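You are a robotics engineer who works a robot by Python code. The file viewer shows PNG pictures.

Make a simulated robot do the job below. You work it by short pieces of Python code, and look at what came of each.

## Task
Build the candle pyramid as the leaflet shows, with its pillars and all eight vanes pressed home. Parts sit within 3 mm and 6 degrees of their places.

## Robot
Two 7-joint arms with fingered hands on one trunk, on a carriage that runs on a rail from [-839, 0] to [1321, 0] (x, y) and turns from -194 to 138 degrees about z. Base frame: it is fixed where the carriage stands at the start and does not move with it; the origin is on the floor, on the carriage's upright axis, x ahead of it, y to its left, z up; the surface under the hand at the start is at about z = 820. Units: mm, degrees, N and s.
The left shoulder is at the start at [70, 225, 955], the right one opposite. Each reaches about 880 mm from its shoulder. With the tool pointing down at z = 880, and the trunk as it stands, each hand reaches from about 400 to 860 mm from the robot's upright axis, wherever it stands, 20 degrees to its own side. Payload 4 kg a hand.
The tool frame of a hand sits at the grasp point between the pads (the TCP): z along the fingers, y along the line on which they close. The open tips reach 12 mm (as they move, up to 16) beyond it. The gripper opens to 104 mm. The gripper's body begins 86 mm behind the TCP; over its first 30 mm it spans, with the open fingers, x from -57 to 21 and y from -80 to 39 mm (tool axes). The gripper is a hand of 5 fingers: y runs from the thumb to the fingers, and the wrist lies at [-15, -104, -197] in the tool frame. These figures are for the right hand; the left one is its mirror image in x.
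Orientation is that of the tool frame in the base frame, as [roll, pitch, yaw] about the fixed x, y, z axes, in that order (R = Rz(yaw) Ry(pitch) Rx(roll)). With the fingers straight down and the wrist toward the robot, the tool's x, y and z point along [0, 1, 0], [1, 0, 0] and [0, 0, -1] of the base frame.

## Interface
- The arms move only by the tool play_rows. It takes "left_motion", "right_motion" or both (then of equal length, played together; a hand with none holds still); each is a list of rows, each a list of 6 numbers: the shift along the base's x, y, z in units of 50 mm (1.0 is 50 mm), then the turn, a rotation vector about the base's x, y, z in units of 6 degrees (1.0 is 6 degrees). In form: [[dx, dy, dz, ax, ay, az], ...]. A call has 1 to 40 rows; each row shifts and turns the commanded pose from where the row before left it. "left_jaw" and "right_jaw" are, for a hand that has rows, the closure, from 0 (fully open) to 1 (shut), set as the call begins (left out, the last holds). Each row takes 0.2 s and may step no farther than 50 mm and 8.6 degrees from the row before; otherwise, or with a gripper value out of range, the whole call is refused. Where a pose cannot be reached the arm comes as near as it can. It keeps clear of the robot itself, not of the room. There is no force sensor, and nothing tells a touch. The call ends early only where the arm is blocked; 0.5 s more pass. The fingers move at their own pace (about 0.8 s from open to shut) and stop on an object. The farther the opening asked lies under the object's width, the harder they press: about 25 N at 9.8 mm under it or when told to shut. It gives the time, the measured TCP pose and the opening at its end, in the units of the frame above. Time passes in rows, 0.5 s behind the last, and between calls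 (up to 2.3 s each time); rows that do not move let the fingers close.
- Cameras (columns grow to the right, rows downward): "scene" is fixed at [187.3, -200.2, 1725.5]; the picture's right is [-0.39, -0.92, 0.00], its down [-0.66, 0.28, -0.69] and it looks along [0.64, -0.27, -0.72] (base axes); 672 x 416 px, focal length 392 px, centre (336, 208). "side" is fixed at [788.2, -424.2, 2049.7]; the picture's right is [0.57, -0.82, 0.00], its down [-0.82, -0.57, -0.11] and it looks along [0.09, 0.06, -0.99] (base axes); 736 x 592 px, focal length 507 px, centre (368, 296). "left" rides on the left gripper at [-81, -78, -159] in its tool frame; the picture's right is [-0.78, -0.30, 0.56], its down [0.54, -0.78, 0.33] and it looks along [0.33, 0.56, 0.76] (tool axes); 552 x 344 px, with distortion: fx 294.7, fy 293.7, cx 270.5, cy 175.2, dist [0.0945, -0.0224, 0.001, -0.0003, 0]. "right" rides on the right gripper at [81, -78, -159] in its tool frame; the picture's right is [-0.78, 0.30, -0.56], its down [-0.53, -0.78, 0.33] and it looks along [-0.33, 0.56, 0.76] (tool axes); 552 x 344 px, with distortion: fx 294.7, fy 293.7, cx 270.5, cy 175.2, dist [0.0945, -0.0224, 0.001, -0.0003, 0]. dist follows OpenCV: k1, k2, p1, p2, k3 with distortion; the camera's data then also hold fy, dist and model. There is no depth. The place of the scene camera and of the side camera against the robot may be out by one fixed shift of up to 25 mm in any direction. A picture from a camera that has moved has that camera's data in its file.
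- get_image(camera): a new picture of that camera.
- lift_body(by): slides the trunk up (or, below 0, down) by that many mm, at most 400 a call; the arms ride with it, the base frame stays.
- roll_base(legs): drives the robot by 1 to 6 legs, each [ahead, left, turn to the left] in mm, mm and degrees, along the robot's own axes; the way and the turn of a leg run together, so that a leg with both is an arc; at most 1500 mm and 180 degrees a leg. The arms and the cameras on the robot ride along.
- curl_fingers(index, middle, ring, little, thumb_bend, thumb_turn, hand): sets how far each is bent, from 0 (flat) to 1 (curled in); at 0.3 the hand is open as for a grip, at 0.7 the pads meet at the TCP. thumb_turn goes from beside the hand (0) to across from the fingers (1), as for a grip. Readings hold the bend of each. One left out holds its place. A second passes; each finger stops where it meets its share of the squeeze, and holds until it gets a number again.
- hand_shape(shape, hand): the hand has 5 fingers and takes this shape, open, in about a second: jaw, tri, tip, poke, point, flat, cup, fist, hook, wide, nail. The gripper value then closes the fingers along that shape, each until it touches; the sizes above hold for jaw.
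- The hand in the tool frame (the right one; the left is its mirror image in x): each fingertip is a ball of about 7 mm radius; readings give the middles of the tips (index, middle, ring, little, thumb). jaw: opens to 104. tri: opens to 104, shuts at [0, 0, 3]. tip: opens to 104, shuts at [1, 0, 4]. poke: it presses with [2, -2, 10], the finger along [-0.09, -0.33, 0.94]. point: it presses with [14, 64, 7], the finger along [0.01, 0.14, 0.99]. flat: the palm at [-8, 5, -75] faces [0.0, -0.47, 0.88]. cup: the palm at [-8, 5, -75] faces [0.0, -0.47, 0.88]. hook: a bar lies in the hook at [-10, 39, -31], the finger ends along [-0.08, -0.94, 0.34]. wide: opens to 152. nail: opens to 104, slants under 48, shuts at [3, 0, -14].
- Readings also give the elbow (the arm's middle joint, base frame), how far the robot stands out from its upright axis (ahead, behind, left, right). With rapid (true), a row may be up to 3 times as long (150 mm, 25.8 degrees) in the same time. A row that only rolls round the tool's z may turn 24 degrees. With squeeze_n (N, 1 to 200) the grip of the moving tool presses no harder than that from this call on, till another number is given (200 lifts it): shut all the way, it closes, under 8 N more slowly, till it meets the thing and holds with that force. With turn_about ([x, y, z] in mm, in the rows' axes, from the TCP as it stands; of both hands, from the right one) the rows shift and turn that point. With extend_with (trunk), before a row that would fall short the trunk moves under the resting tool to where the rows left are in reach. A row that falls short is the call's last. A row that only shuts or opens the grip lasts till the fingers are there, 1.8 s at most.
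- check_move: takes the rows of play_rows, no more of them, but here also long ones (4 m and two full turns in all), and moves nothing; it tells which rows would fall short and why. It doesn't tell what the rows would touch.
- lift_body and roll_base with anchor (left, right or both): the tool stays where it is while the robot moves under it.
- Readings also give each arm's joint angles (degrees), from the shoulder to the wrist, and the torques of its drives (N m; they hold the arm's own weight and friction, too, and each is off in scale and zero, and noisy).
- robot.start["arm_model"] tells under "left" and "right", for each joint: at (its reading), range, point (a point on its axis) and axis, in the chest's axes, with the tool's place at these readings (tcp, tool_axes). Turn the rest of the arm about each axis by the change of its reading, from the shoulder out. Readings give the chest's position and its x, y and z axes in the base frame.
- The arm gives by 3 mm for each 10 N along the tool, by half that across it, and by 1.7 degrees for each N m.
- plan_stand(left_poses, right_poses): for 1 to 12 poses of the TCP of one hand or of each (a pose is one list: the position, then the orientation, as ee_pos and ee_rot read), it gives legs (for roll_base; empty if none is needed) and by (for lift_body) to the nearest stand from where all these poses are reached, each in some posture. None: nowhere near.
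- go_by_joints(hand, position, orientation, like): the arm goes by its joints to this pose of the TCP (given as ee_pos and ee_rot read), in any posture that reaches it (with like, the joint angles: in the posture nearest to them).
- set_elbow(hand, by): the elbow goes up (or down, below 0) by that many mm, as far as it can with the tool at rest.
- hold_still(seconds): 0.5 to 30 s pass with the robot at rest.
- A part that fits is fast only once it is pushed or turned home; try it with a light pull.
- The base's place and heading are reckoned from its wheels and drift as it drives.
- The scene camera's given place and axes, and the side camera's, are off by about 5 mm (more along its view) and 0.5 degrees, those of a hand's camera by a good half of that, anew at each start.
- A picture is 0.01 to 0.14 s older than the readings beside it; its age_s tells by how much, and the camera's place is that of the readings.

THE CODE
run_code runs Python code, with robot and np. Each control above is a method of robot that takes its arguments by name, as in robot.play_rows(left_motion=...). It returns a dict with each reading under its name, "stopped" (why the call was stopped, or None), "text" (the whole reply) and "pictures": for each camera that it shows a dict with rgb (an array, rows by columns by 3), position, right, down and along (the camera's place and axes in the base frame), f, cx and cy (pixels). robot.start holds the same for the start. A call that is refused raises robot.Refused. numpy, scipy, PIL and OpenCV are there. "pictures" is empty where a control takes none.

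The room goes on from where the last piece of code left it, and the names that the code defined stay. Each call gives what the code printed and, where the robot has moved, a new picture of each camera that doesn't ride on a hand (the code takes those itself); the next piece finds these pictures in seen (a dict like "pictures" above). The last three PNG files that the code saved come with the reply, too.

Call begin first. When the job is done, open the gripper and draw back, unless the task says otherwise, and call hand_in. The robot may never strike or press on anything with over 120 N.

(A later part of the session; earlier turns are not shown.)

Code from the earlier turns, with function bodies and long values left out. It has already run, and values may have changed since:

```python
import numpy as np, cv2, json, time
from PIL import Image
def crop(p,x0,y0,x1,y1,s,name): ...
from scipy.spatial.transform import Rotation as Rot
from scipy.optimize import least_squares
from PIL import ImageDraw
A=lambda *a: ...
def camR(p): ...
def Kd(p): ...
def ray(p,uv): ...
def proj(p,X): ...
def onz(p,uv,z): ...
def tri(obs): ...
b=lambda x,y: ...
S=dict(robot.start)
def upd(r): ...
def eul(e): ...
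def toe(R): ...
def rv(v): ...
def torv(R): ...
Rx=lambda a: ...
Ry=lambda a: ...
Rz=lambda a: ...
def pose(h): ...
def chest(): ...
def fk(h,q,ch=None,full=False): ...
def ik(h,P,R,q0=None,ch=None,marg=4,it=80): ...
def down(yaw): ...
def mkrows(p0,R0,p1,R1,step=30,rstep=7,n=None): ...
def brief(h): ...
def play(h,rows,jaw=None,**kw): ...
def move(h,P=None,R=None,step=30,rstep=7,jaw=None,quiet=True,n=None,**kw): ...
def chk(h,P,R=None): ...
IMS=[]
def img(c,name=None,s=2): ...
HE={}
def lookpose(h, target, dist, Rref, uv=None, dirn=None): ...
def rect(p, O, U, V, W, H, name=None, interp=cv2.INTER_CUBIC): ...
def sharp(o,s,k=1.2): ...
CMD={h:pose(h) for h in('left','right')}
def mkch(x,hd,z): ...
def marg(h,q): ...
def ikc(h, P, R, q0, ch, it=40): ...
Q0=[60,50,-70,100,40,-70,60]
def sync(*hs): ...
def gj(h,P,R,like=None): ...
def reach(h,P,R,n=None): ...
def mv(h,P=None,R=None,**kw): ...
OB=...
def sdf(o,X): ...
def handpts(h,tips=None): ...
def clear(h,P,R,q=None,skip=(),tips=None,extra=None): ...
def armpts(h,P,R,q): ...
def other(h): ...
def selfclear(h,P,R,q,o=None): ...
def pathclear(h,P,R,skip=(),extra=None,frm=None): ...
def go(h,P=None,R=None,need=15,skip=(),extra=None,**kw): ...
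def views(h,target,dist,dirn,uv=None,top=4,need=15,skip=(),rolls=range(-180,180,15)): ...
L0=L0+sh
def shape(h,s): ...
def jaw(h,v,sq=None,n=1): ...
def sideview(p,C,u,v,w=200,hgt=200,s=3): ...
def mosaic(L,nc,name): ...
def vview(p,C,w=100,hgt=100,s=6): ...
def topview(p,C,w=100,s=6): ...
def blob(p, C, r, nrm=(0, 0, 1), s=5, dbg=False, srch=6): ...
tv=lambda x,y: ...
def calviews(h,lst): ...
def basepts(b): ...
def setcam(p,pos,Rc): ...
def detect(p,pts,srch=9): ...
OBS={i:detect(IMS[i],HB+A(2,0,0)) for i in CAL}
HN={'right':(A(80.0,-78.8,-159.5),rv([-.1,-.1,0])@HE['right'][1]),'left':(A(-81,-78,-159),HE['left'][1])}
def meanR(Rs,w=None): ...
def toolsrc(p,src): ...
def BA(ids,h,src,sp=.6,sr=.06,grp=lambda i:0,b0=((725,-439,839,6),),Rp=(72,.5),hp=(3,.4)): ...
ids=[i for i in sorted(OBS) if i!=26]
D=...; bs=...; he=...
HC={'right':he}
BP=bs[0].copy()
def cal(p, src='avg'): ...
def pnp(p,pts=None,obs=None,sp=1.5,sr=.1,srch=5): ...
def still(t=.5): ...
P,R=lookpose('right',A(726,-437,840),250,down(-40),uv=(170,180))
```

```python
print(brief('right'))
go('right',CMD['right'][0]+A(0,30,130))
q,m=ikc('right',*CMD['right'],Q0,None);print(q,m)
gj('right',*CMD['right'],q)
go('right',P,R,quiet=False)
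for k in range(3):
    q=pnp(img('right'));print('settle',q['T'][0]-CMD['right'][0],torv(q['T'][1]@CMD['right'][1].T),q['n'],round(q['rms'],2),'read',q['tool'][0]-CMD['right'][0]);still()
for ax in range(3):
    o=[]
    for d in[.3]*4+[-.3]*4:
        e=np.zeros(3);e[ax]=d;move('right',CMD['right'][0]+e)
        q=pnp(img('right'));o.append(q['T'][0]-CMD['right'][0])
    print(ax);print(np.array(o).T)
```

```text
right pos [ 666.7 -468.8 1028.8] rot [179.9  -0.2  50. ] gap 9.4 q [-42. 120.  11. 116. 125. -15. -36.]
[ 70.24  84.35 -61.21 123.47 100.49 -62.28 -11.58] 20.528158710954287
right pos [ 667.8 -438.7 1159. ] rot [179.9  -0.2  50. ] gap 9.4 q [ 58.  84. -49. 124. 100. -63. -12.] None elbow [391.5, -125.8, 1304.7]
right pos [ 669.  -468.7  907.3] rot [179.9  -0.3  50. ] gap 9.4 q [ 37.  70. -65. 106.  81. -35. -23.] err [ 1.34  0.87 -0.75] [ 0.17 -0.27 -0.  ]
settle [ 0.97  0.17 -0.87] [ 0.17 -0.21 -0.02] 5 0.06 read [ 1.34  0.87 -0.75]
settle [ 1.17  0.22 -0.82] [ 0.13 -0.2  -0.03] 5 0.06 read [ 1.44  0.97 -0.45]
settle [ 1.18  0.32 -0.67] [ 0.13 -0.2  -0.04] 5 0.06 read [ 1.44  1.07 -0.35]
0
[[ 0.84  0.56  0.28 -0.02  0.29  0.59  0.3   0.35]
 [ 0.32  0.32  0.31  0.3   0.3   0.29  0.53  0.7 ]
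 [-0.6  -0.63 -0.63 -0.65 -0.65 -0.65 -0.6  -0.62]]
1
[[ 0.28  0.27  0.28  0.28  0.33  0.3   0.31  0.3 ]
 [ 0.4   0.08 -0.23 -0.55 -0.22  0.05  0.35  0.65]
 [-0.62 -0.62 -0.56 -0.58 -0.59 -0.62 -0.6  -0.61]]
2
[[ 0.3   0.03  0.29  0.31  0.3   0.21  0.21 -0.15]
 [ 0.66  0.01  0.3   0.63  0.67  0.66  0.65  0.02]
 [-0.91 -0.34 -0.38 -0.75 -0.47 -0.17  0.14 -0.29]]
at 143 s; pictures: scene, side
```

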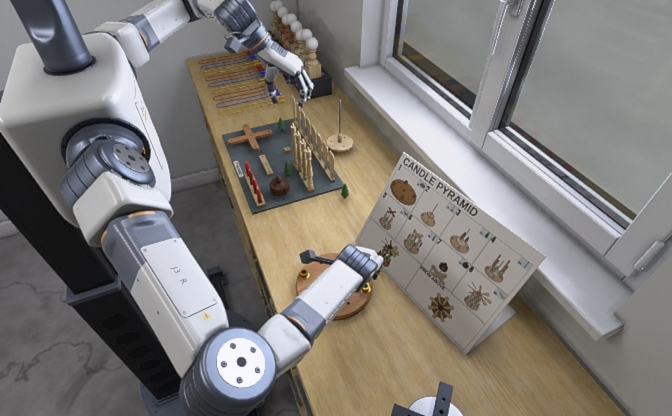

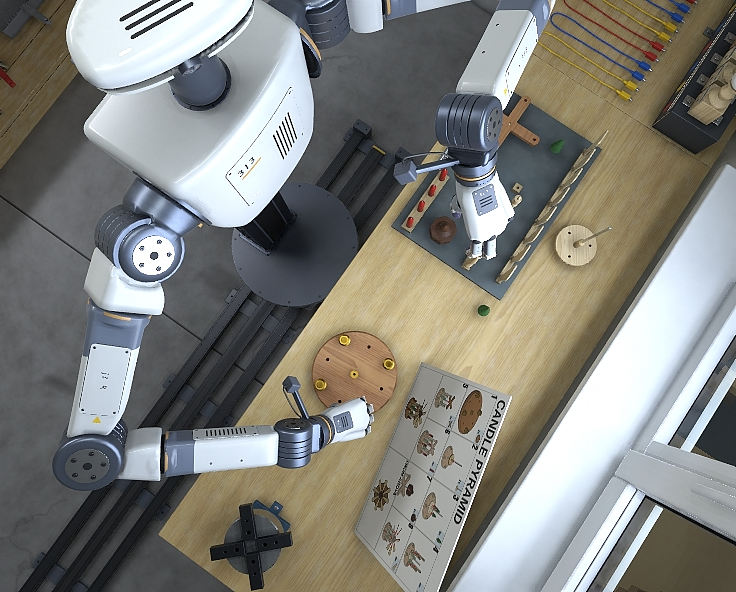

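```python
def seq(h,offs,**kw):
    # play absolute offsets (mm) about the present command, in one call
    prev=np.zeros(3);rows=[]
    for o in offs: rows.append(list(np.r_[(A(o)-prev)/50,0,0,0]));prev=A(o)
    return play(h,rows,**kw)
Pb=CMD['right'][0].copy()
def trial(kind):
    o=[]
    for d in[(0,0,0),(.3,0,0),(.6,0,0),(.6,.3,0),(.6,.6,0),(0,.6,0),(0,0,0),(-.3,-.3,0)]:
        e=Pb+A(d)-CMD['right'][0]
        if kind=='up': offs=[e+A(0,0,4),e+A(0,0,4),e+A(0,0,2),e]
        if kind=='diag': offs=[e+A(2,2,3),e+A(2,2,3),e+A(1,1,1.5),e]
        if kind=='dith': offs=[e+a*A(np.cos(k*1.6),np.sin(k*1.6),np.cos(k*2.5)) for k,a in enumerate(np.linspace(2,0,12))]
        seq('right',offs);q=pnp(img('right'));o.append(np.r_[q['T'][0]-CMD['right'][0],torv(q['T'][1]@CMD['right'][1].T)])
    print(kind);print(np.array(o).T,np.std(o,0))
for k in('up','diag','dith'):trial(k)
```

```text
up
[[ 0.07  0.54  0.06 -0.27  0.01 -0.35 -0.42 -0.34]
 [ 0.46  0.04  0.03 -0.08  0.49  0.3  -0.21  0.22]
 [-0.04 -0.17 -0.76  0.21 -0.2  -0.14  0.61  0.59]
 [ 0.19  0.17  0.19  0.14  0.15  0.17  0.17  0.19]
 [-0.18 -0.21 -0.17 -0.21 -0.18 -0.16 -0.2  -0.17]
 [-0.06 -0.04 -0.05 -0.05 -0.06 -0.05 -0.07 -0.06]] [0.3  0.24 0.42 0.02 0.02 0.01]
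diag
[[-0.2  -0.2   0.7   0.24 -0.1  -0.19  0.04 -0.11]
 [-0.02 -0.41  0.05  0.93  0.09  0.28  0.23  0.03]
 [-0.83 -0.57  0.1   0.19 -0.03 -0.05 -0.12 -0.33]
 [ 0.17  0.15  0.19  0.19  0.22  0.19  0.21  0.2 ]
 [-0.2  -0.19 -0.18 -0.18 -0.15 -0.19 -0.19 -0.21]
 [-0.07 -0.07 -0.04 -0.02 -0.03 -0.06 -0.06 -0.06]] [0.29 0.35 0.33 0.02 0.02 0.02]
dith
[[ 0.13 -0.46  0.44 -0.04 -0.57 -0.32  0.16 -0.51]
 [ 0.18 -0.06 -0.06  0.29 -0.52 -0.65  0.04 -0.71]
 [-0.78 -0.27 -0.55 -0.52 -0.34 -0.56 -0.61 -0.98]
 [ 0.18  0.14  0.18  0.19  0.18  0.15  0.17  0.18]
 [-0.17 -0.17 -0.2  -0.19 -0.18 -0.17 -0.2  -0.2 ]
 [-0.05 -0.08 -0.03 -0.05 -0.07 -0.08 -0.06 -0.06]] [0.35 0.36 0.21 0.01 0.01 0.02]
at 181 s; pictures: scene, side
```

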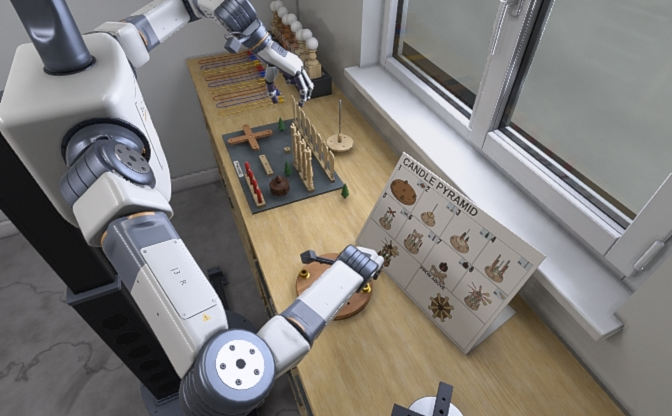

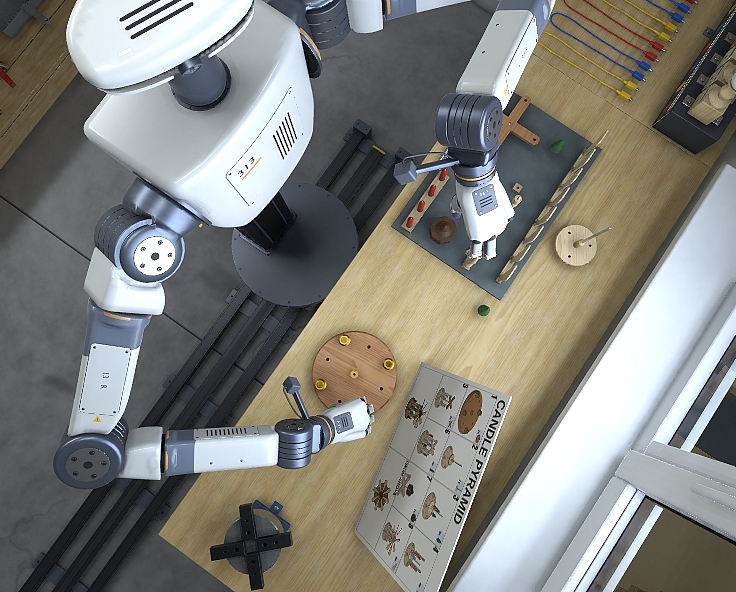

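```python
def drive(x):
    x0,y0,hd=S['robot x, y, heading'];d=x-x0;a=np.radians(hd)
    r=upd(robot.roll_base(legs=[[float(d*np.cos(a)),float(-d*np.sin(a)),0]]));sync();print(S['robot x, y, heading'],r['stopped'])
def posture(h,q0=None):
    q,m=ikc(h,*CMD[h],Q0 if q0 is None else q0,None)
    if m<2: raise RuntimeError('no posture')
    gj(h,*CMD[h],q)
go('right',(660,-420,1200),down(-60))
drive(820)
posture('right');posture('left')
jaw('left',.85)
go('right',(480,-430,1200),down(-70))
B=A(726,-437,840);HB=basepts(BP)
def calviews(h,lst):
    ids=[]
    for yaw,rx,ry,dist,uv in lst:
        R=Rz(yaw)@Rx(rx)@Ry(ry)@down(0)
        P,R=lookpose(h,B,dist,R,uv=uv)
        q,m=ikc(h,P,R,S[h+'_joint angles'],None,it=8)
        try:
            if m<2: raise RuntimeError('ik')
            go(h,P,R,need=25)
        except RuntimeError as e: print('skip',yaw,rx,ry,str(e)[:150]);continue
        still();p=img(h);ids.append(p['id']);OBS[p['id']]=detect(p,HB,srch=10);print(p['id'],A(S[h+'_joint angles']).round(),list(OBS[p['id']]))
    return ids
go('left',(850,-430,1080),down(-150))
idl=calviews('left',[(-150,0,0,350,(400,110)),(-150,0,0,280,(370,170)),(-180,0,0,280,(370,200)),(-190,0,-15,300,(340,130)),(-180,-15,-20,300,(400,170)),(-120,0,0,300,(370,170)),(-120,15,0,330,(300,90)),(-150,20,10,300,(390,200)),(-110,0,-10,320,(410,130)),(-150,0,0,400,(440,230)),(-170,0,0,360,(310,80)),(-140,0,0,250,(380,180))])
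```

```text
[819.5, 2.1, -89.3] None
right pos [ 530.8 -418.1 1201.4] rot [180.    0.   29.7] gap 9.4 q [ 56.  88. -39. 132.  90. -68.  17.] None elbow [258.4, -104.5, 1321.6]
left pos [ 919.9 -450.7 1200.4] rot [-179.8   -0.2  -30.1] gap 52.0 q [104.  50. -89. 130.  75. -70.  54.] None elbow [1293.2, -293.3, 1375.8]
90 [  79.   41. -104.  109.   64.  -37.   17.] [0, 1, 2, 3, 4]
91 [  72.   28. -102.  104.   51.  -41.   30.] [0, 1, 2, 3, 4]
92 [  76.   18. -104.   86.   96.  -38.  -30.] [0, 1, 2, 3, 4]
93 [ 59.  27. -84.  72. 120. -51. -80.] [0, 1, 2, 3]
94 [ 59.  20. -82.  57. 129. -57. -73.] [0, 1, 2, 3]
95 [  67.   28. -100.  120.   26.  -70.   74.] [0, 1, 2, 3, 4]
96 [  59.   19. -112.  130.    9.  -99.   81.] [0, 1, 2, 3, 4]
97 [  77.    9. -101.  106.   41.  -74.   42.] [0, 1, 2, 3, 4]
98 [  57.   38. -102.  133.    1.  -79.   85.] [0, 1, 2, 3, 4]
99 [ 88.  25. -96. 103.  73. -49.  23.] [0, 1, 2, 3, 4]
100 [  75.   46. -104.  104.   92.  -35.  -30.] [0, 1, 2, 3]
101 [ 64.  26. -95. 103.  39. -49.  40.] [0, 1, 2, 3, 4]
at 218 s; pictures: scene, side
```

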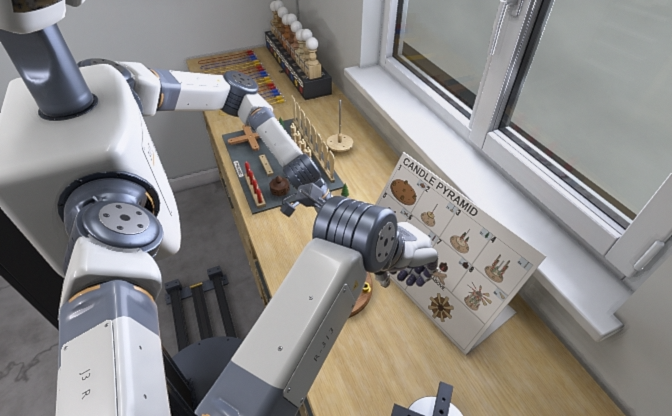

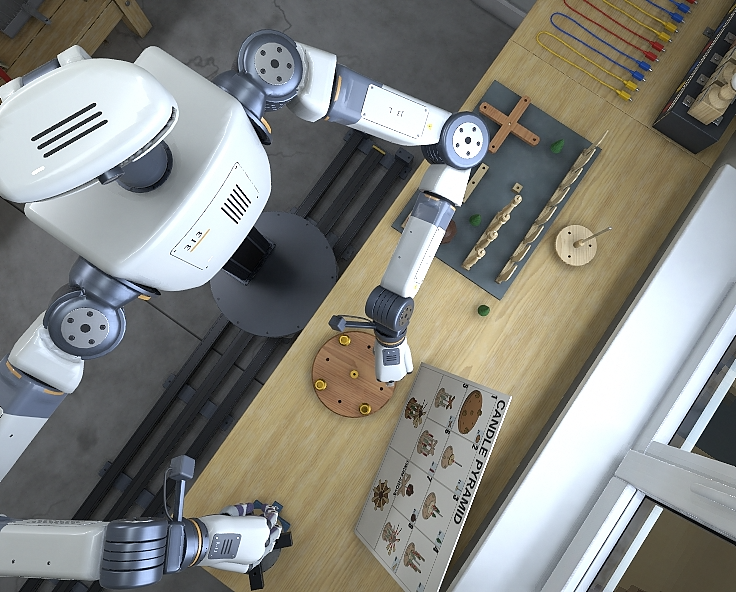

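```python
ts=np.array([IMS[i]['tool'][1].T@(IMS[i]['position']-IMS[i]['tool'][0]) for i in idl]);rs=[IMS[i]['tool'][1].T@camR(IMS[i]) for i in idl]
HN['left']=(ts.mean(0),meanR([np.linalg.svd(r)[0]@np.linalg.svd(r)[2] for r in rs]));print(HN['left'][0])
for src in('cmd','avg'): he,bs,D,s=BA(idl,'left',src,b0=(BP[:4],),Rp=(72,.05))
print(np.c_[idl,D]);HC['left']=he;print(HC['left'][0],HC['right'][0])
BPl=bs[0].copy()
def draw(p,x0,y0,x1,y1,s,pts=(),lines=(),circ=(),gam=1):
    im=Image.fromarray(np.asarray(p['rgb']).astype(np.uint8)).crop((x0,y0,x1,y1)).resize((int((x1-x0)*s),int((y1-y0)*s)),Image.BICUBIC)
    if gam!=1: im=Image.fromarray((255*(np.asarray(im)/255.)**gam).astype(np.uint8))
    d=ImageDraw.Draw(im);f=lambda uv:((uv[0]+.5-x0)*s,(uv[1]+.5-y0)*s)
    for X in pts:
        u,v=f(proj(p,X));d.line([u-4,v,u+4,v],fill=(255,0,0));d.line([u,v-4,u,v+4],fill=(255,0,0))
    for L in lines:
        for uv in proj(p,np.array(L)): u,v=f(uv);d.point([u,v],fill=(0,255,255));d.point([u+1,v],fill=(255,0,0))
    return np.asarray(im)
def sphere(p,C,r,n=60):
    d=C-p['position'];d/=np.linalg.norm(d);u=np.cross(d,[0,0,1]);u/=np.linalg.norm(u);v=np.cross(d,u);a=np.linspace(0,2*np.pi,n)
    return C+r*(np.cos(a)[:,None]*u+np.sin(a)[:,None]*v)
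L=[]
for h,i in(('left',idl[-1]),('right',38)):
    q=cal(IMS[i]);P,R=q['T'];T=P+q['tips']@R.T
    L.append(draw(q,220,180,330,300,6,T[[0,1,4]],[sphere(q,t,7.3) for t in T[[0,1,4]]],gam=.7))
mosaic(L,2,'a.png')
```

```text
[ -80.82  -78.71 -159.93]
cmd cost 47.2 he [-2.41  0.57  1.92  0.2  -0.05 -0.13] sd [0.61 0.52 1.03 0.04 0.04 0.12] bases [array([ 725.87, -437.55,  841.04,    6.58,   72.  ,    9.98])] rms D [0.82 0.3  0.55 0.02 0.07 0.07] px [0.05 0.03 0.07 0.05 0.06 0.08 0.08 0.04 0.07 0.04 0.06 0.04]
avg cost 17.1 he [-2.61  0.04  1.29  0.25 -0.05 -0.17] sd [0.59 0.51 1.   0.04 0.04 0.12] bases [array([ 727.18, -437.45,  841.37,    6.65,   71.99,   10.  ])] rms D [0.45 0.19 0.44 0.01 0.02 0.04] px [0.05 0.02 0.02 0.04 0.03 0.05 0.04 0.03 0.03 0.03 0.04 0.03]
[[ 90.     0.65   0.05  -0.54  -0.01  -0.03  -0.05]
 [ 91.    -0.38   0.2   -0.12   0.01  -0.    -0.03]
 [ 92.    -0.62  -0.3    0.79  -0.     0.01  -0.02]
 [ 93.     0.06   0.29   0.15   0.03   0.01  -0.  ]
 [ 94.    -0.16   0.     0.27   0.     0.     0.04]
 [ 95.     0.24   0.25  -0.68  -0.01  -0.04  -0.04]
 [ 96.     0.09  -0.28  -0.06  -0.     0.     0.09]
 [ 97.    -0.22  -0.02  -0.22  -0.     0.01  -0.02]
 [ 98.    -0.27   0.07  -0.26   0.01   0.01   0.01]
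 [ 99.     0.41  -0.19   0.18   0.    -0.02  -0.  ]
 [100.     0.87  -0.13  -0.18   0.03   0.     0.04]
 [101.    -0.55   0.05   0.79  -0.     0.02   0.  ]]
[ -83.42  -78.67 -158.64] [  80.36  -75.47 -159.95]
at 218 s; pictures: a.png
```

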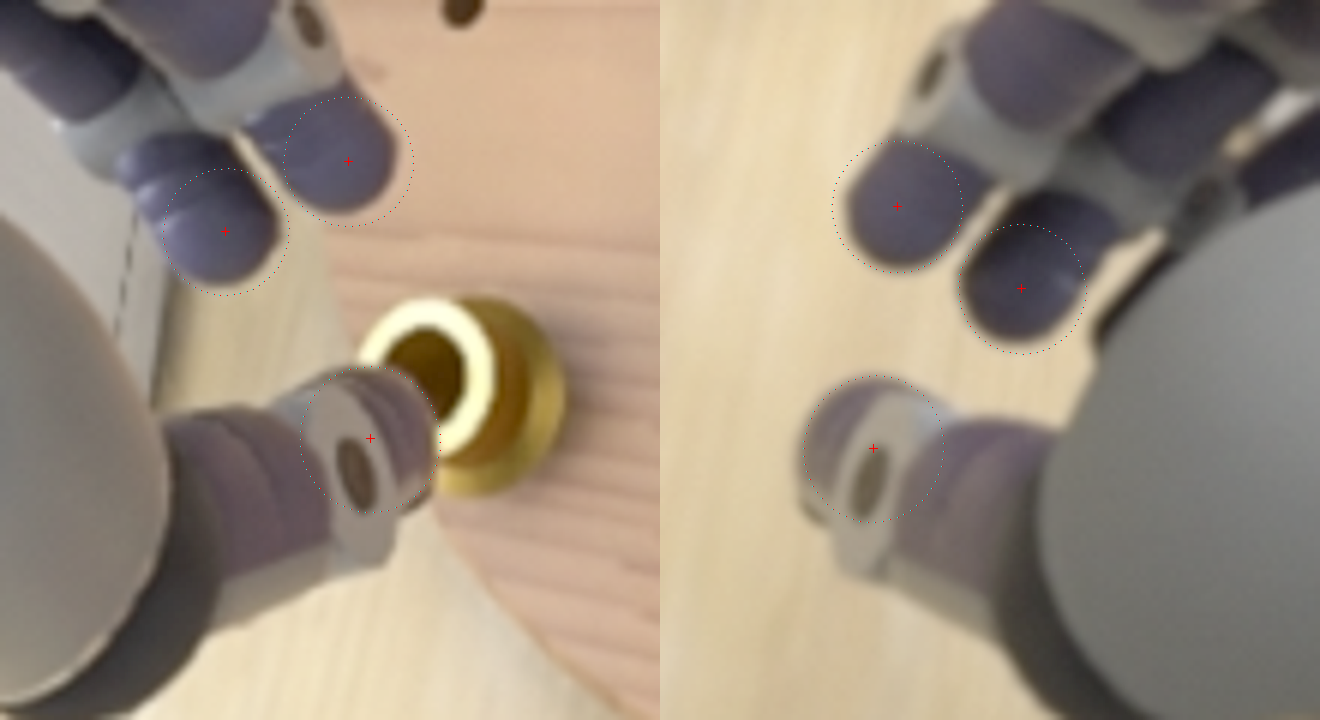

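```python
HC['left']=(HC['left'][0]+A(0,0,1.2),HC['left'][1]);HC['right']=(HC['right'][0]+A(0,0,-.4),HC['right'][1]);BP=A(726.8,-437.3,840.2,6.65,72,10)
def pic(h,wait=.5):
    if wait: still(wait)
    q=cal(img(h));IMS[q['id']]['cal']=q;return q
go('left',CMD['left'][0]+A(30,0,220))
go('left',(1150,-560,1130),down(-100))
shape('left','tip');jaw('left',.7)
V=[]
for P,R in[((1290,-690,1060),down(-90)),((1230,-690,1060),Ry(-15)@down(-70)),((1330,-690,1060),down(-125))]:
    try: go('left',P,R,need=25)
    except RuntimeError as e: print(str(e)[:200]);continue
    V.append(pic('left'));print(brief('left'))
mosaic([vview(q,(1290,-709,915),130,230,4) for q in V],3,'a.png')
mosaic([cv2.resize(q['rgb'],None,fx=1.3,fy=1.3,interpolation=cv2.INTER_CUBIC) for q in V],2,'b.png')
```

```text
left pos [1291.9 -693.  1058.1] rot [179.9   0.3  -0.3] gap 27.9 q [ 78.  56. -81.  62.  81. -50.   6.] err [ 1.9 -3.  -1.9] [-0.1  0.3 -0.3]
left pos [1291.6 -692.7 1058.5] rot [179.8   0.2  -0.3] gap 27.9 q [ 78.  56. -81.  62.  80. -50.   7.]
left pos [1231.  -692.6 1058.8] rot [174.8 -14.   20.7] gap 27.9 q [ 82.  49. -89.  78.  43. -68.  55.]
left pos [1331.8 -691.2 1057.7] rot [-179.9    0.1  -34.8] gap 27.9 q [ 81.  41. -72.  19. 110. -69. -66.]
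at 233 s; pictures: scene, side, a.png, b.png
```

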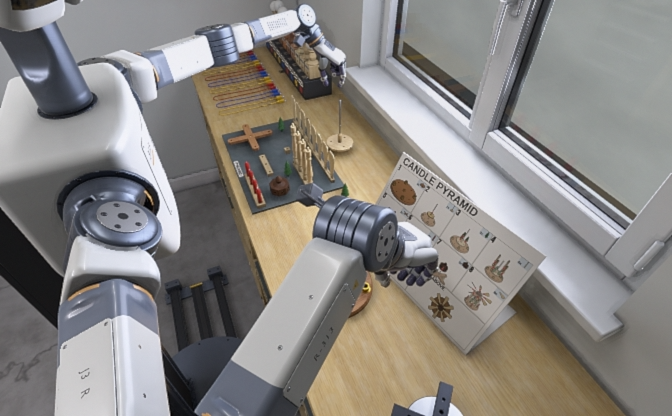

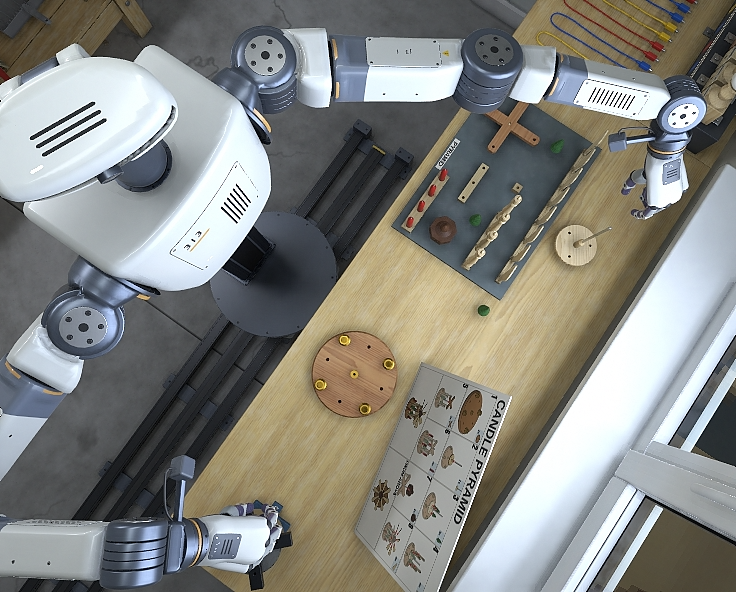

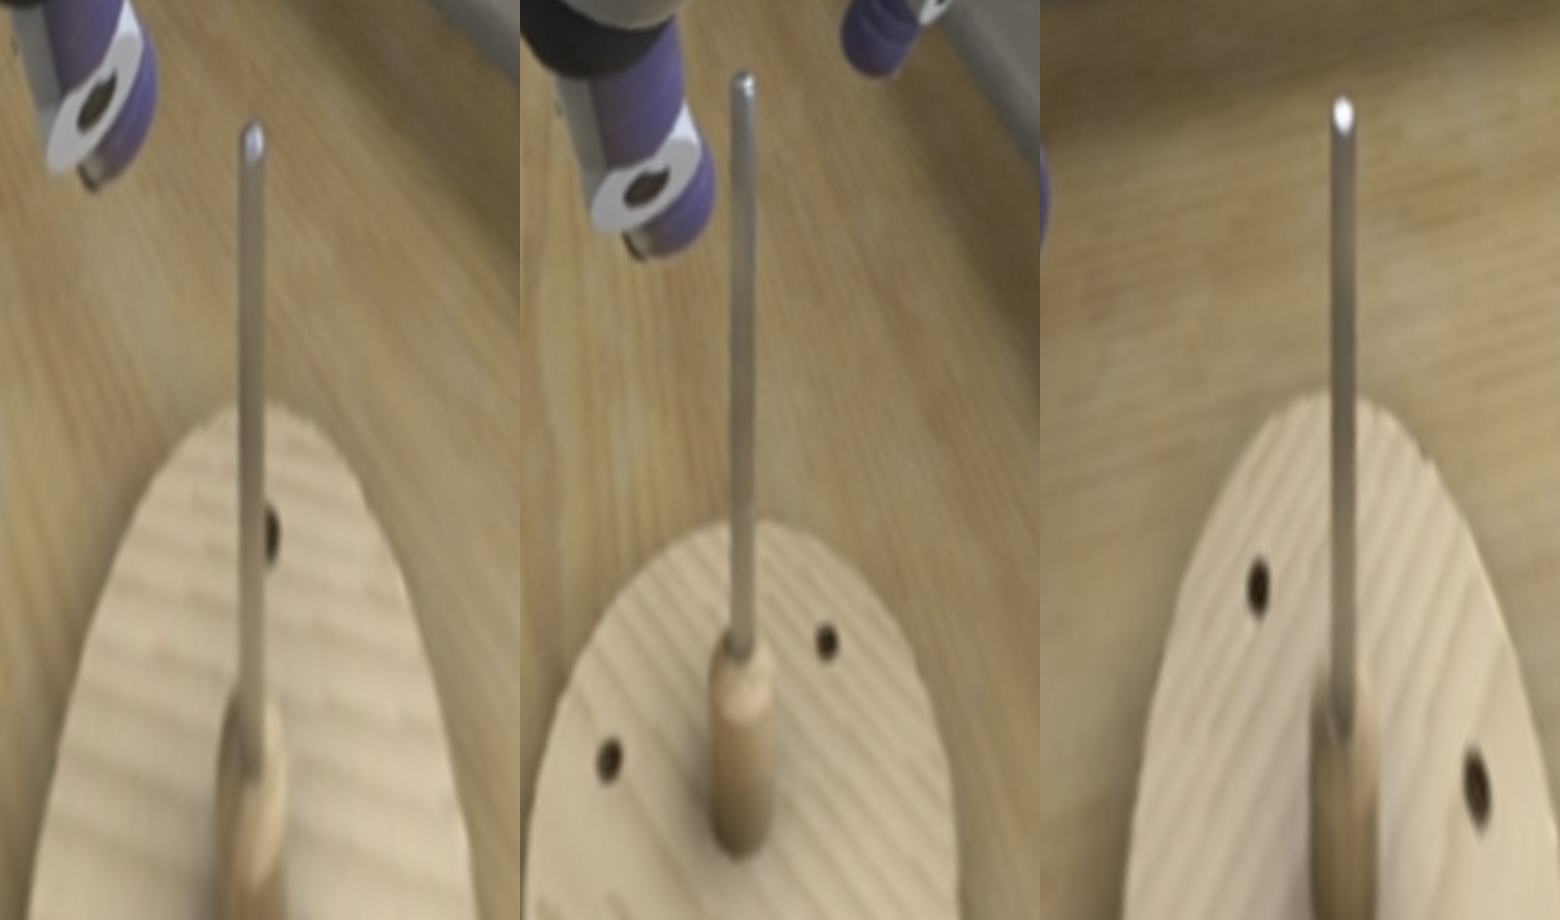

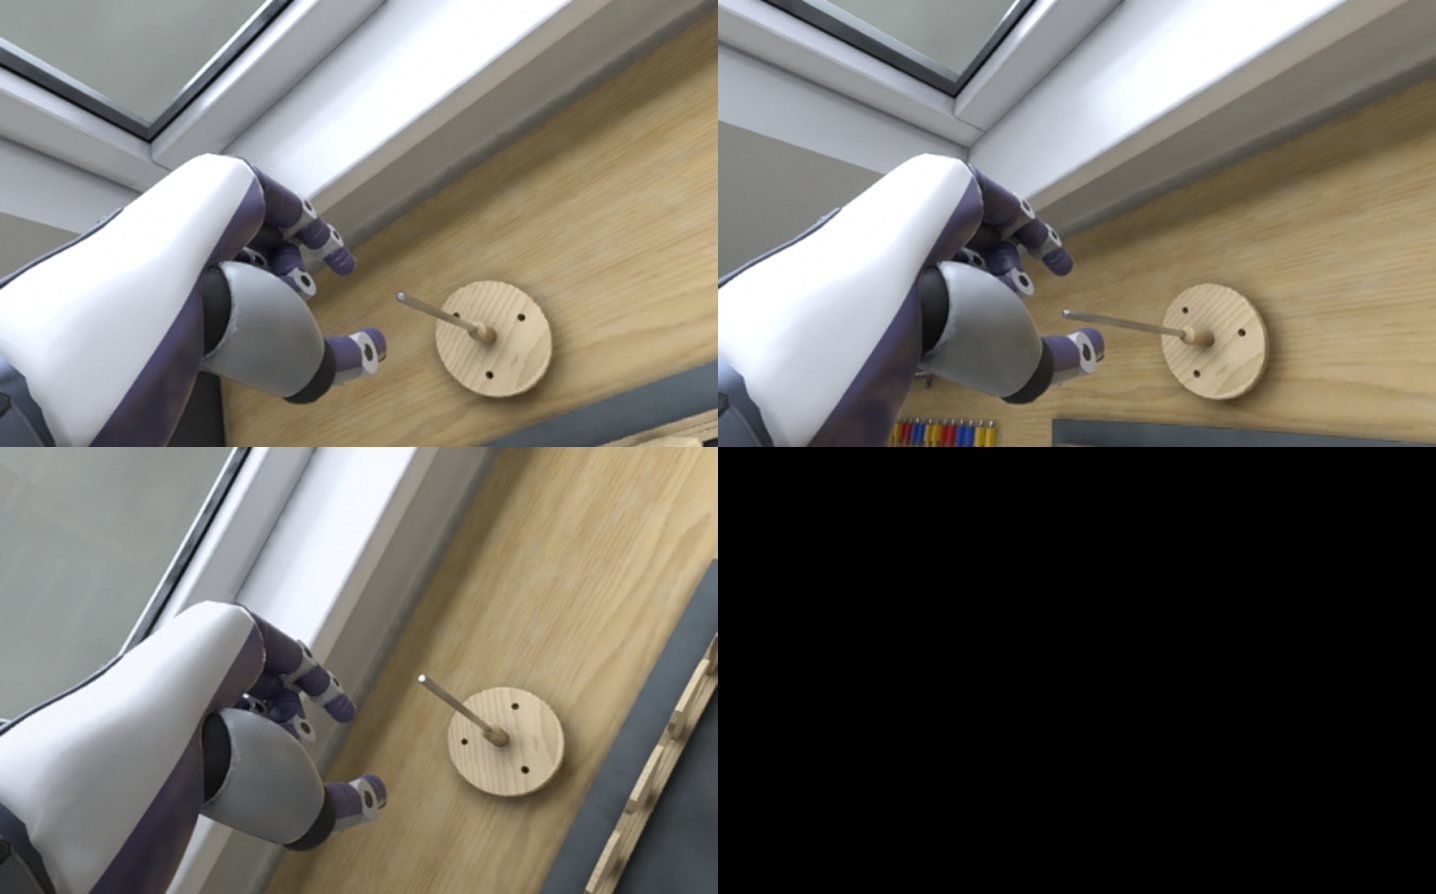

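```python
def vclick(p,C,x,y,w,hgt,s):
    d=A(C)-p['position'];d[2]=0;d/=np.linalg.norm(d);u=np.cross(d,[0,0,1])
    return proj(p,A(C)+u*((x+.5)/s-w/2)+A(0,0,1)*(hgt/2-(y+.5)/s))
C=(1290,-709,915)
top=tri([(q,vclick(q,C,x,y,130,230,4)) for q,(x,y) in zip(V,[(253,143),(742-520,84),(1342-1040,116)])]);print(top)
hs=[[(521,317),(1242-718,332),(515,706-447)],[(489,375),(1197-718,373),(525,770-447)],[None,(1185-718,310),(464,742-447)]]
TH=[]
for hh in hs:
    X,_=tri([(q,A(u)/1.3) for q,u in zip(V,hh) if u])
    ob=[(q,blob(q,X,3.4,srch=4)) for q,u in zip(V,hh) if u];print([round(b['r'],2) for q,b in ob])
    X,e=tri([(q,b['uv']) for q,b in ob]);print(X,e);TH.append(X)
TH=np.array(TH);print(TH.mean(0),np.linalg.norm(TH-TH.mean(0),axis=1))
# joint fit with pose noise
def trifit(views,obs,model,x0,sp=.5,sr=.05,spx=.08,prior=None):
    # obs: list per view of {j:uv}; model(x)->points
    n=len(x0)
    def cams(x):
        out=[]
        for k,q in enumerate(views):
            d=x[n+6*k:n+6*k+6];P,R=q['T'];t,Rc=HC[q['cam']];R2=rv(d[3:])@R;z=setcam(q,P+d[:3]+R2@t,R2@Rc);z['T']=(P+d[:3],R2);out.append(z)
        return out
    def f(x):
        X=model(x[:n]);r=[]
        for z,o in zip(cams(x),obs):
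            if o: r.append(((proj(z,X[list(o)])-A(list(o.values())))/spx).ravel())
        D=x[n:].reshape(-1,6);r+=[(D[:,:3]/sp).ravel(),(D[:,3:]/sr).ravel()]
        if prior: r.append(prior(x[:n]))
        return np.concatenate(r)
    s=least_squares(f,np.r_[x0,np.zeros(6*len(views))],loss='soft_l1',f_scale=2);return s.x[:n],cams(s.x),s.cost
def holes(q,pts,r,srch=4,nrm=(0,0,1),tol=.6):
    o={}
    for j,X in enumerate(pts):
        rr=r[j] if np.ndim(r) else r
        b=blob(q,X,rr,nrm,srch=srch)
        if b and abs(b['r']-rr)<tol and b['dirty']<.03 and b['con']>40:o[j]=b['uv']
    return o
def ttpts(x):
    a=np.radians(x[3]+np.arange(3)*120);return np.c_[x[0]+x[4]*np.cos(a),x[1]+x[4]*np.sin(a),np.full(3,x[2])]
c=TH.mean(0);x0=np.r_[c,np.degrees(np.arctan2(*(TH[0]-c)[1::-1])),35]
obs=[holes(q,ttpts(x0),3.4) for q in V];print([list(o) for o in obs])
TT,Vc,cost=trifit(V,obs,ttpts,x0);print(TT,cost)
print(tri([(z,vclick(q,C,x,y,130,230,4)) for q,z,(x,y) in zip(V,Vc,[(253,143),(742-520,84),(1342-1040,116)])]))
for y in(-50,-65,-80): print(y,ikc('left',A(TT[0],TT[1],990),down(y),S['left_joint angles'],None))
```

```text
(array([1282.03, -697.31, 1018.36]), [array([0.6, 0.2]), array([-0.2, -0.1]), array([-0.3,  0.1])])
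[np.float32(3.01), np.float32(3.09), np.float32(3.05)]
[1249.01 -698.23  848.39] [array([0.3, 0. ]), array([0.1, 0.3]), array([-0.5,  0. ])]
[np.float32(2.93), np.float32(3.07), np.float32(3.0)]
[1297.29 -667.49  848.2 ] [array([0.2, 0. ]), array([0.1, 0.4]), array([-0.6, -0.1])]
[np.float32(2.92), np.float32(2.93)]
[1299.43 -724.64  848.31] [array([0.2, 0.4]), array([-0.4, -0.1])]
[1281.91 -696.79  848.3 ] [32.94 33.09 32.9 ]
[[0, 2], [0, 1, 2], [0, 1, 2]]
[1282.01 -696.8   848.3  -177.53   33.03] 3.87446191687084
(array([1282.07, -697.29, 1018.37]), [array([0.2, 0.2]), array([-0.3, -0.5]), array([0.4, 0.1])])
-50 (array([ 72.32,  47.39, -81.69,  62.66,  47.68, -61.31,  66.01]), np.float64(53.68590642563734))
-65 (array([ 68.61,  50.03, -75.48,  63.44,  52.34, -53.99,  47.09]), np.float64(61.00825315436365))
-80 (array([ 66.02,  51.08, -70.44,  61.14,  62.73, -48.49,  23.59]), np.float64(59.138557894526784))
at 233 s; pictures: none, as the robot has not moved
```

```python
sh=A(-4,13,10)
for n,o_ in OB.items():
    if n in('table','sill','wall','base'):continue
    if o_[0]=='b':OB[n]=('b',A(o_[1])+sh,A(o_[2])+sh)
    if o_[0]=='c':OB[n]=('c',o_[1]+sh[0],o_[2]+sh[1],o_[3],o_[4]+sh[2])
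L0=L0+sh;OB['table']=('b',(150,-1000,0),(2500,-278,821));OB['shaft']=('c',1282,-697,5,1021);OB['tt']=('c',1282,-697,52,850);OB['base']=('c',727,-437,103,860)
def pnpq(q,pts,obs,sp=1.5,sr=.06):
    z=pnp(q,pts,obs,sp,sr);return z
def servo(h,Pt,Rt,meas,tol=.35,it=5,axes=(1,1,1),verbose=True):
    # meas() -> picture with q['T'] in the object's frame; bring the tool to Pt,Rt
    for k in range(it):
        q=meas();P,R=q['T'];e=(A(Pt)-P)*A(axes);w=torv(Rt@R.T)
        if verbose:print('servo',k,e,w,q.get('n'))
        if np.linalg.norm(e)<tol or k==it-1: return q
        if np.linalg.norm(e)>8: raise RuntimeError('servo error large')
        move(h,CMD[h][0]+e*(1 if np.linalg.norm(e)>1 else .8),rv(w if np.linalg.norm(w)>.15 else 0*w)@CMD[h][1])
def mtt(h='left'):
    q=pic(h);o=holes(q,ttpts(TT),3.05,srch=5);z=pnp(q,ttpts(TT),o,1.5,.05);return z
Rg=down(-75)
go('left',(1282,-697,1060),Rg,need=20)
q=servo('left',(1282,-697,1045),Rg,mtt,axes=(1,1,0))
move('left',CMD['left'][0]+A(0,0,1030-q['T'][0][2]))
q=servo('left',(1282,-697,1030),Rg,mtt,axes=(1,1,0))
move('left',CMD['left'][0]+A(0,0,1005-q['T'][0][2]),step=8)
q=servo('left',(1282,-697,1005),Rg,mtt,axes=(1,1,0))
P,R=q['T'];T=P+q['tips']@R.T;print(q['tips'],S['left_finger_gap'])
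mosaic([draw(q,230,160,400,310,6,T[[0,4]],[sphere(q,t,6.7) for t in T[[0,4]]]+[[(1282,-697,z) for z in range(880,1019,2)]],gam=.8)],1,'a.png')
```

```text
left pos [1285.  -697.8 1058.2] rot [179.9   0.   15. ] gap 27.9 q [ 83.  54. -89.  66.  68. -51.  34.] err [ 3.  -0.8 -1.8] [-0.1  -0.03  0.  ]
servo 0 [-2.32  1.65 -0.  ] [-0.04 -0.03 -0.05] 3
left pos [1281.8 -697.9 1059.2] rot [179.9   0.   15. ] gap 27.9 q [ 84.  54. -92.  67.  69. -51.  35.] err [ 2.12 -2.55 -0.8 ] [-0.1  -0.03 -0.  ]
servo 1 [ 0.24  0.4  -0.  ] [-0.02 -0.05 -0.11] 3
left pos [1282.3 -697.8 1059. ] rot [179.9   0.   15. ] gap 27.9 q [ 84.  54. -92.  67.  69. -51.  35.] err [ 2.43 -2.77 -1.  ] [-0.1  -0.03 -0.  ]
servo 2 [ 0.22  0.12 -0.  ] [-0.02 -0.03 -0.08] 3
servo 0 [-0.22 -0.2   0.  ] [-0.03 -0.04 -0.07] 3
servo 0 [ 0.27 -0.75 -0.  ] [-0.02 -0.03 -0.08] 3
servo 1 [ 0.59  0.1  -0.  ] [-0.02 -0.03 -0.09] 3
servo 2 [-0.59 -0.21 -0.  ] [-0.04 -0.04 -0.09] 3
left pos [1282.7 -697.3 1005.7] rot [179.9   0.   15. ] gap 27.9 q [ 79.  53. -92.  64.  67. -45.  36.] err [ 2.61 -1.58 -0.45] [-0.1  -0.03 -0.  ]
servo 3 [-0.53 -0.14 -0.  ] [-0.05 -0.04 -0.08] 3
servo 4 [ 0.81  0.26 -0.  ] [-0.03 -0.05 -0.07] 3
[[  0.2  22.3   4.4]
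 [  9.3  -4.2 -46.5]
 [ 25.7  -6.4 -55.9]
 [ 36.2  -8.  -62.1]
 [  0.4 -24.2   2.8]] 27.9
at 245 s; pictures: scene, side, a.png
```

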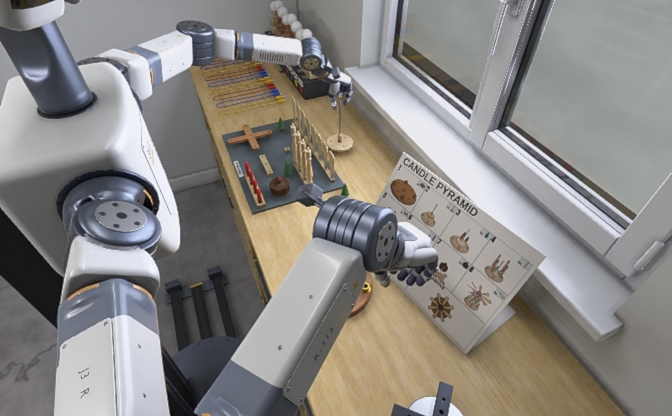

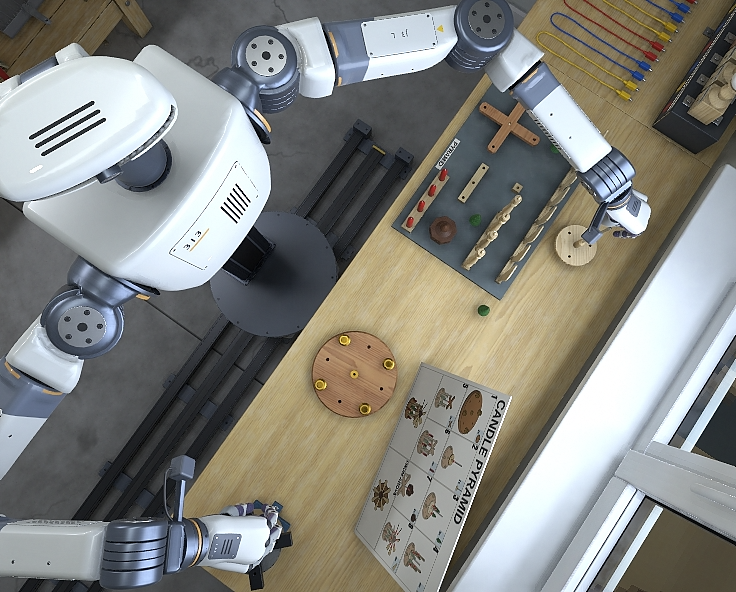

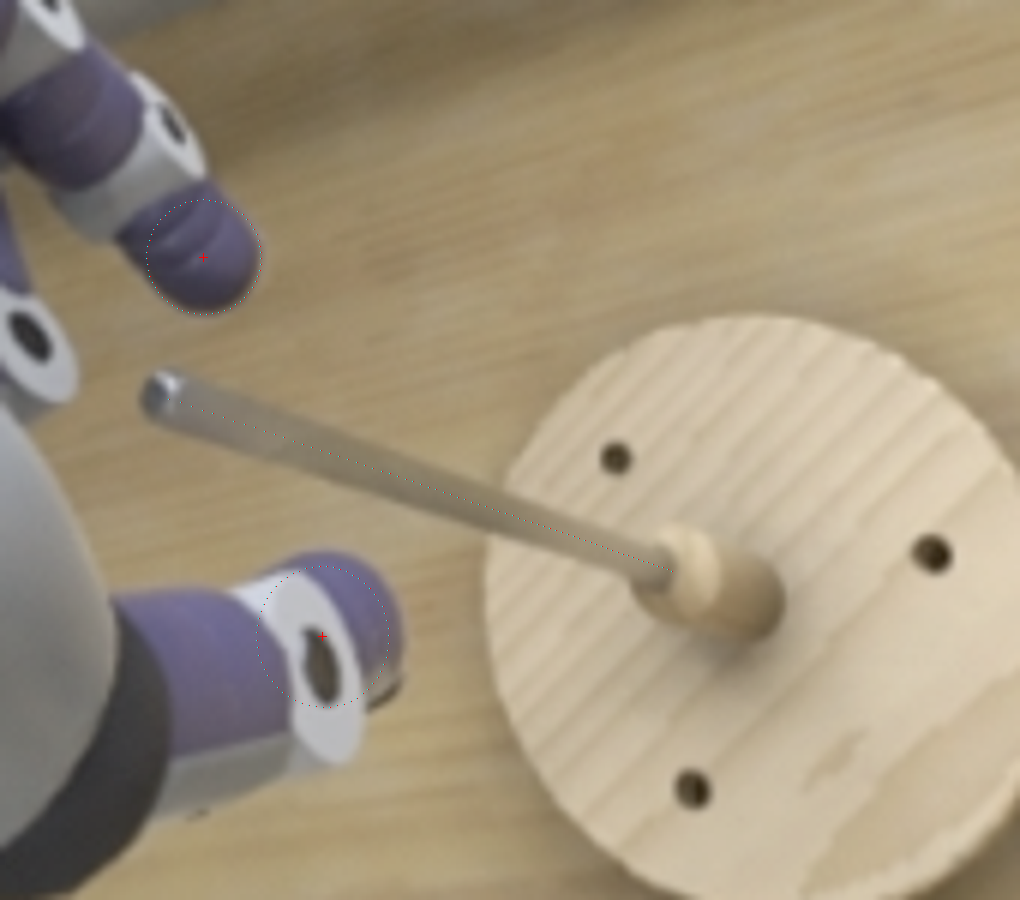

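```python
move('left',CMD['left'][0]+A(.5,.15,0))
jaw('left',.85,sq=7);q=mtt();print(q['T'][0],q['tips'][[0,4]],S['left_finger_gap'])
def handview(q,ex=()):
    P,R=q['T'];T=P+q['tips']@R.T
    return draw(q,*((230,160,400,310) if q['cam']=='left' else (150,160,320,310)),4.5,T[[0,1,4]],list(ex),gam=.8)
a=handview(q)
jaw('left',1,sq=7);still(1);q=mtt();print(q['T'][0],torv(q['T'][1]@Rg.T),q['tips'][[0,4]],S['left_finger_gap'],S['left_bend'])
mosaic([a,handview(q)],2,'a.png')
```

```text
[1282.48 -696.86 1005.83] [[ -0.6  14.6   3.9]
 [  0.7 -15.    3.2]] 13.5
[1282.72 -698.43 1005.53] [0.02 0.04 9.33] [[-0.6  8.4  4.3]
 [-0.8 -8.   2.7]] 1.0 [0.69, 1.0, 1.0, 1.0, 0.7, 1.0]
at 250 s; pictures: scene, side, a.png
```

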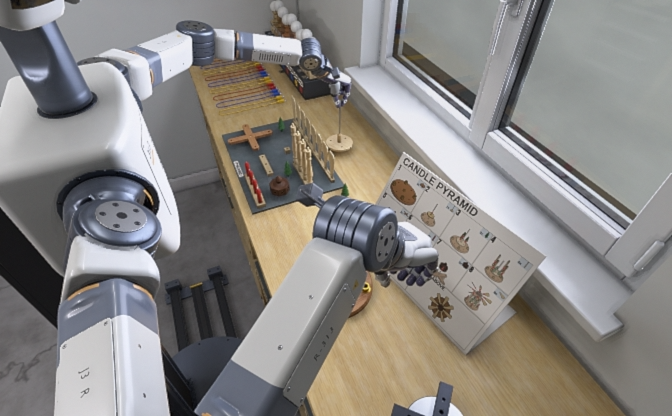

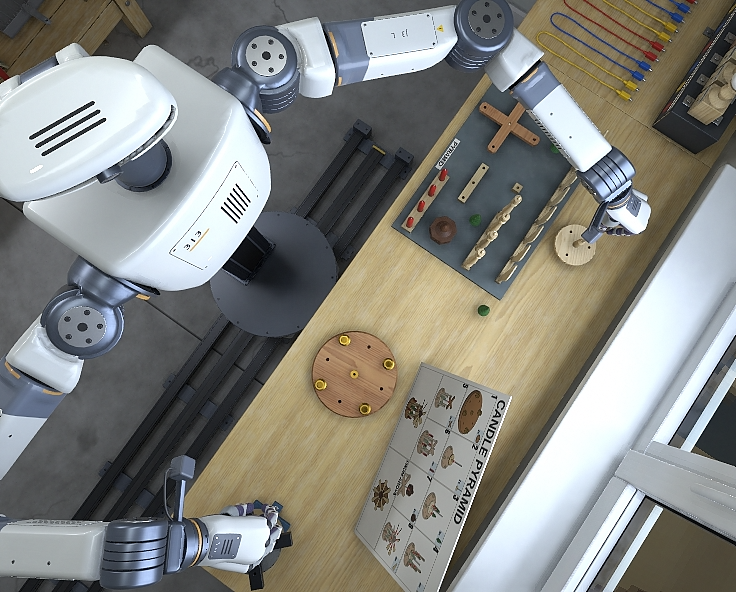

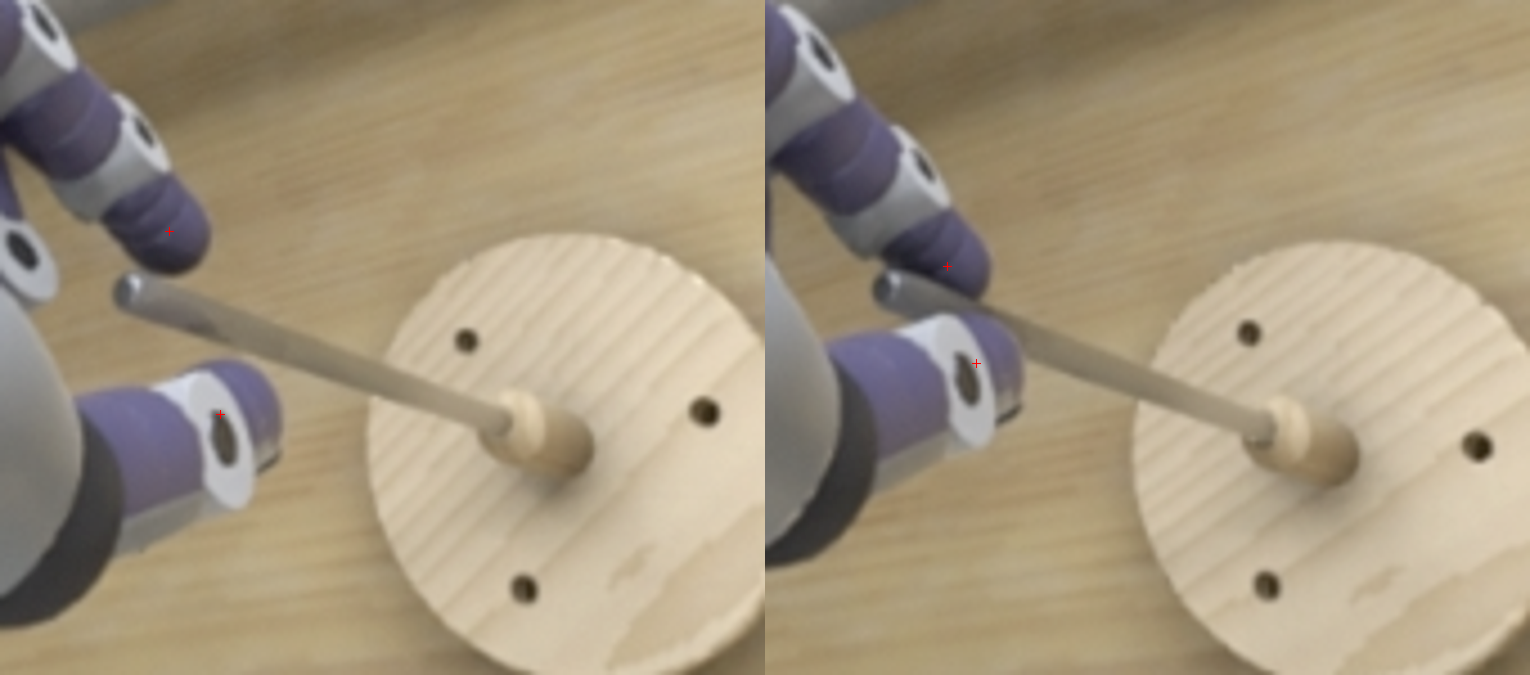

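```python
def toolcam(q):
    t,Rc=HC[q['cam']];return setcam(q,t,Rc)
def ttpose(q,x0):
    # turntable pose in the tool frame from its three holes and the grip point
    z=toolcam(q)
    def model(x):
        R=rv([x[3],x[4],0])@Rz(x[5]);a=np.radians(np.arange(3)*120)
        return x[:3]+np.c_[33*np.cos(a),33*np.sin(a),np.zeros(3)]@R.T,R
    o=holes(z,model(x0)[0],3.05,srch=8,nrm=(0,0,-1))
    def f(x):
        X,R=model(x);g=x[:3]-R[:,2]*(x[2]-3.5)/R[2,2]
        return np.r_[((proj(z,X[list(o)])-A(list(o.values())))/.08).ravel(),g[:2]/1.]
    s=least_squares(f,x0);return s.x,len(o),s.cost
Rt=q['T'][1];Xh=(ttpts(TT)-q['T'][0])@Rt;c=Xh.mean(0)
xt=np.r_[c,0,0,np.degrees(np.arctan2(*(Xh[0]-c)[1::-1]))]
xt,n,cost=ttpose(q,xt);print(xt,n,cost)
for dz in(5,10,15):
    move('left',CMD['left'][0]+A(0,0,dz),step=4);q=pic('left');xt,n,cost=ttpose(q,xt);print(xt,n,cost,S['left_finger_gap'])
still(3);q=pic('left');xt,n,cost=ttpose(q,xt);print(xt,n,cost,S['left_finger_gap'])
mosaic([handview(q)],2,'a.png')
```

```text
[  -0.05   -1.87  156.52    0.7     0.04 -157.7 ] 3 0.03911478326733206
[  -0.38    0.13  156.49   -0.05   -0.19 -157.73] 3 0.024649150861227095 1.0
left pos [1283.1 -697.2 1020.5] rot [179.9   0.   15. ] gap 1.6 q [ 80.  53. -91.  65.  67. -47.  36.] err [ 2.93 -1.52 -0.65] [-0.1  -0.03 -0.  ]
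[  -0.25   -5.08  155.93    1.87   -0.22 -161.45] 3 0.1699312449578298 1.6
[  -1.43   -5.03  156.3     1.41   -0.65 -160.02] 3 1.5976199077083744 0.0
[   0.3    -6.62  156.13    1.85    0.11 -160.  ] 3 2.5321935441533214 0.0
at 258 s; pictures: scene, side, a.png
```

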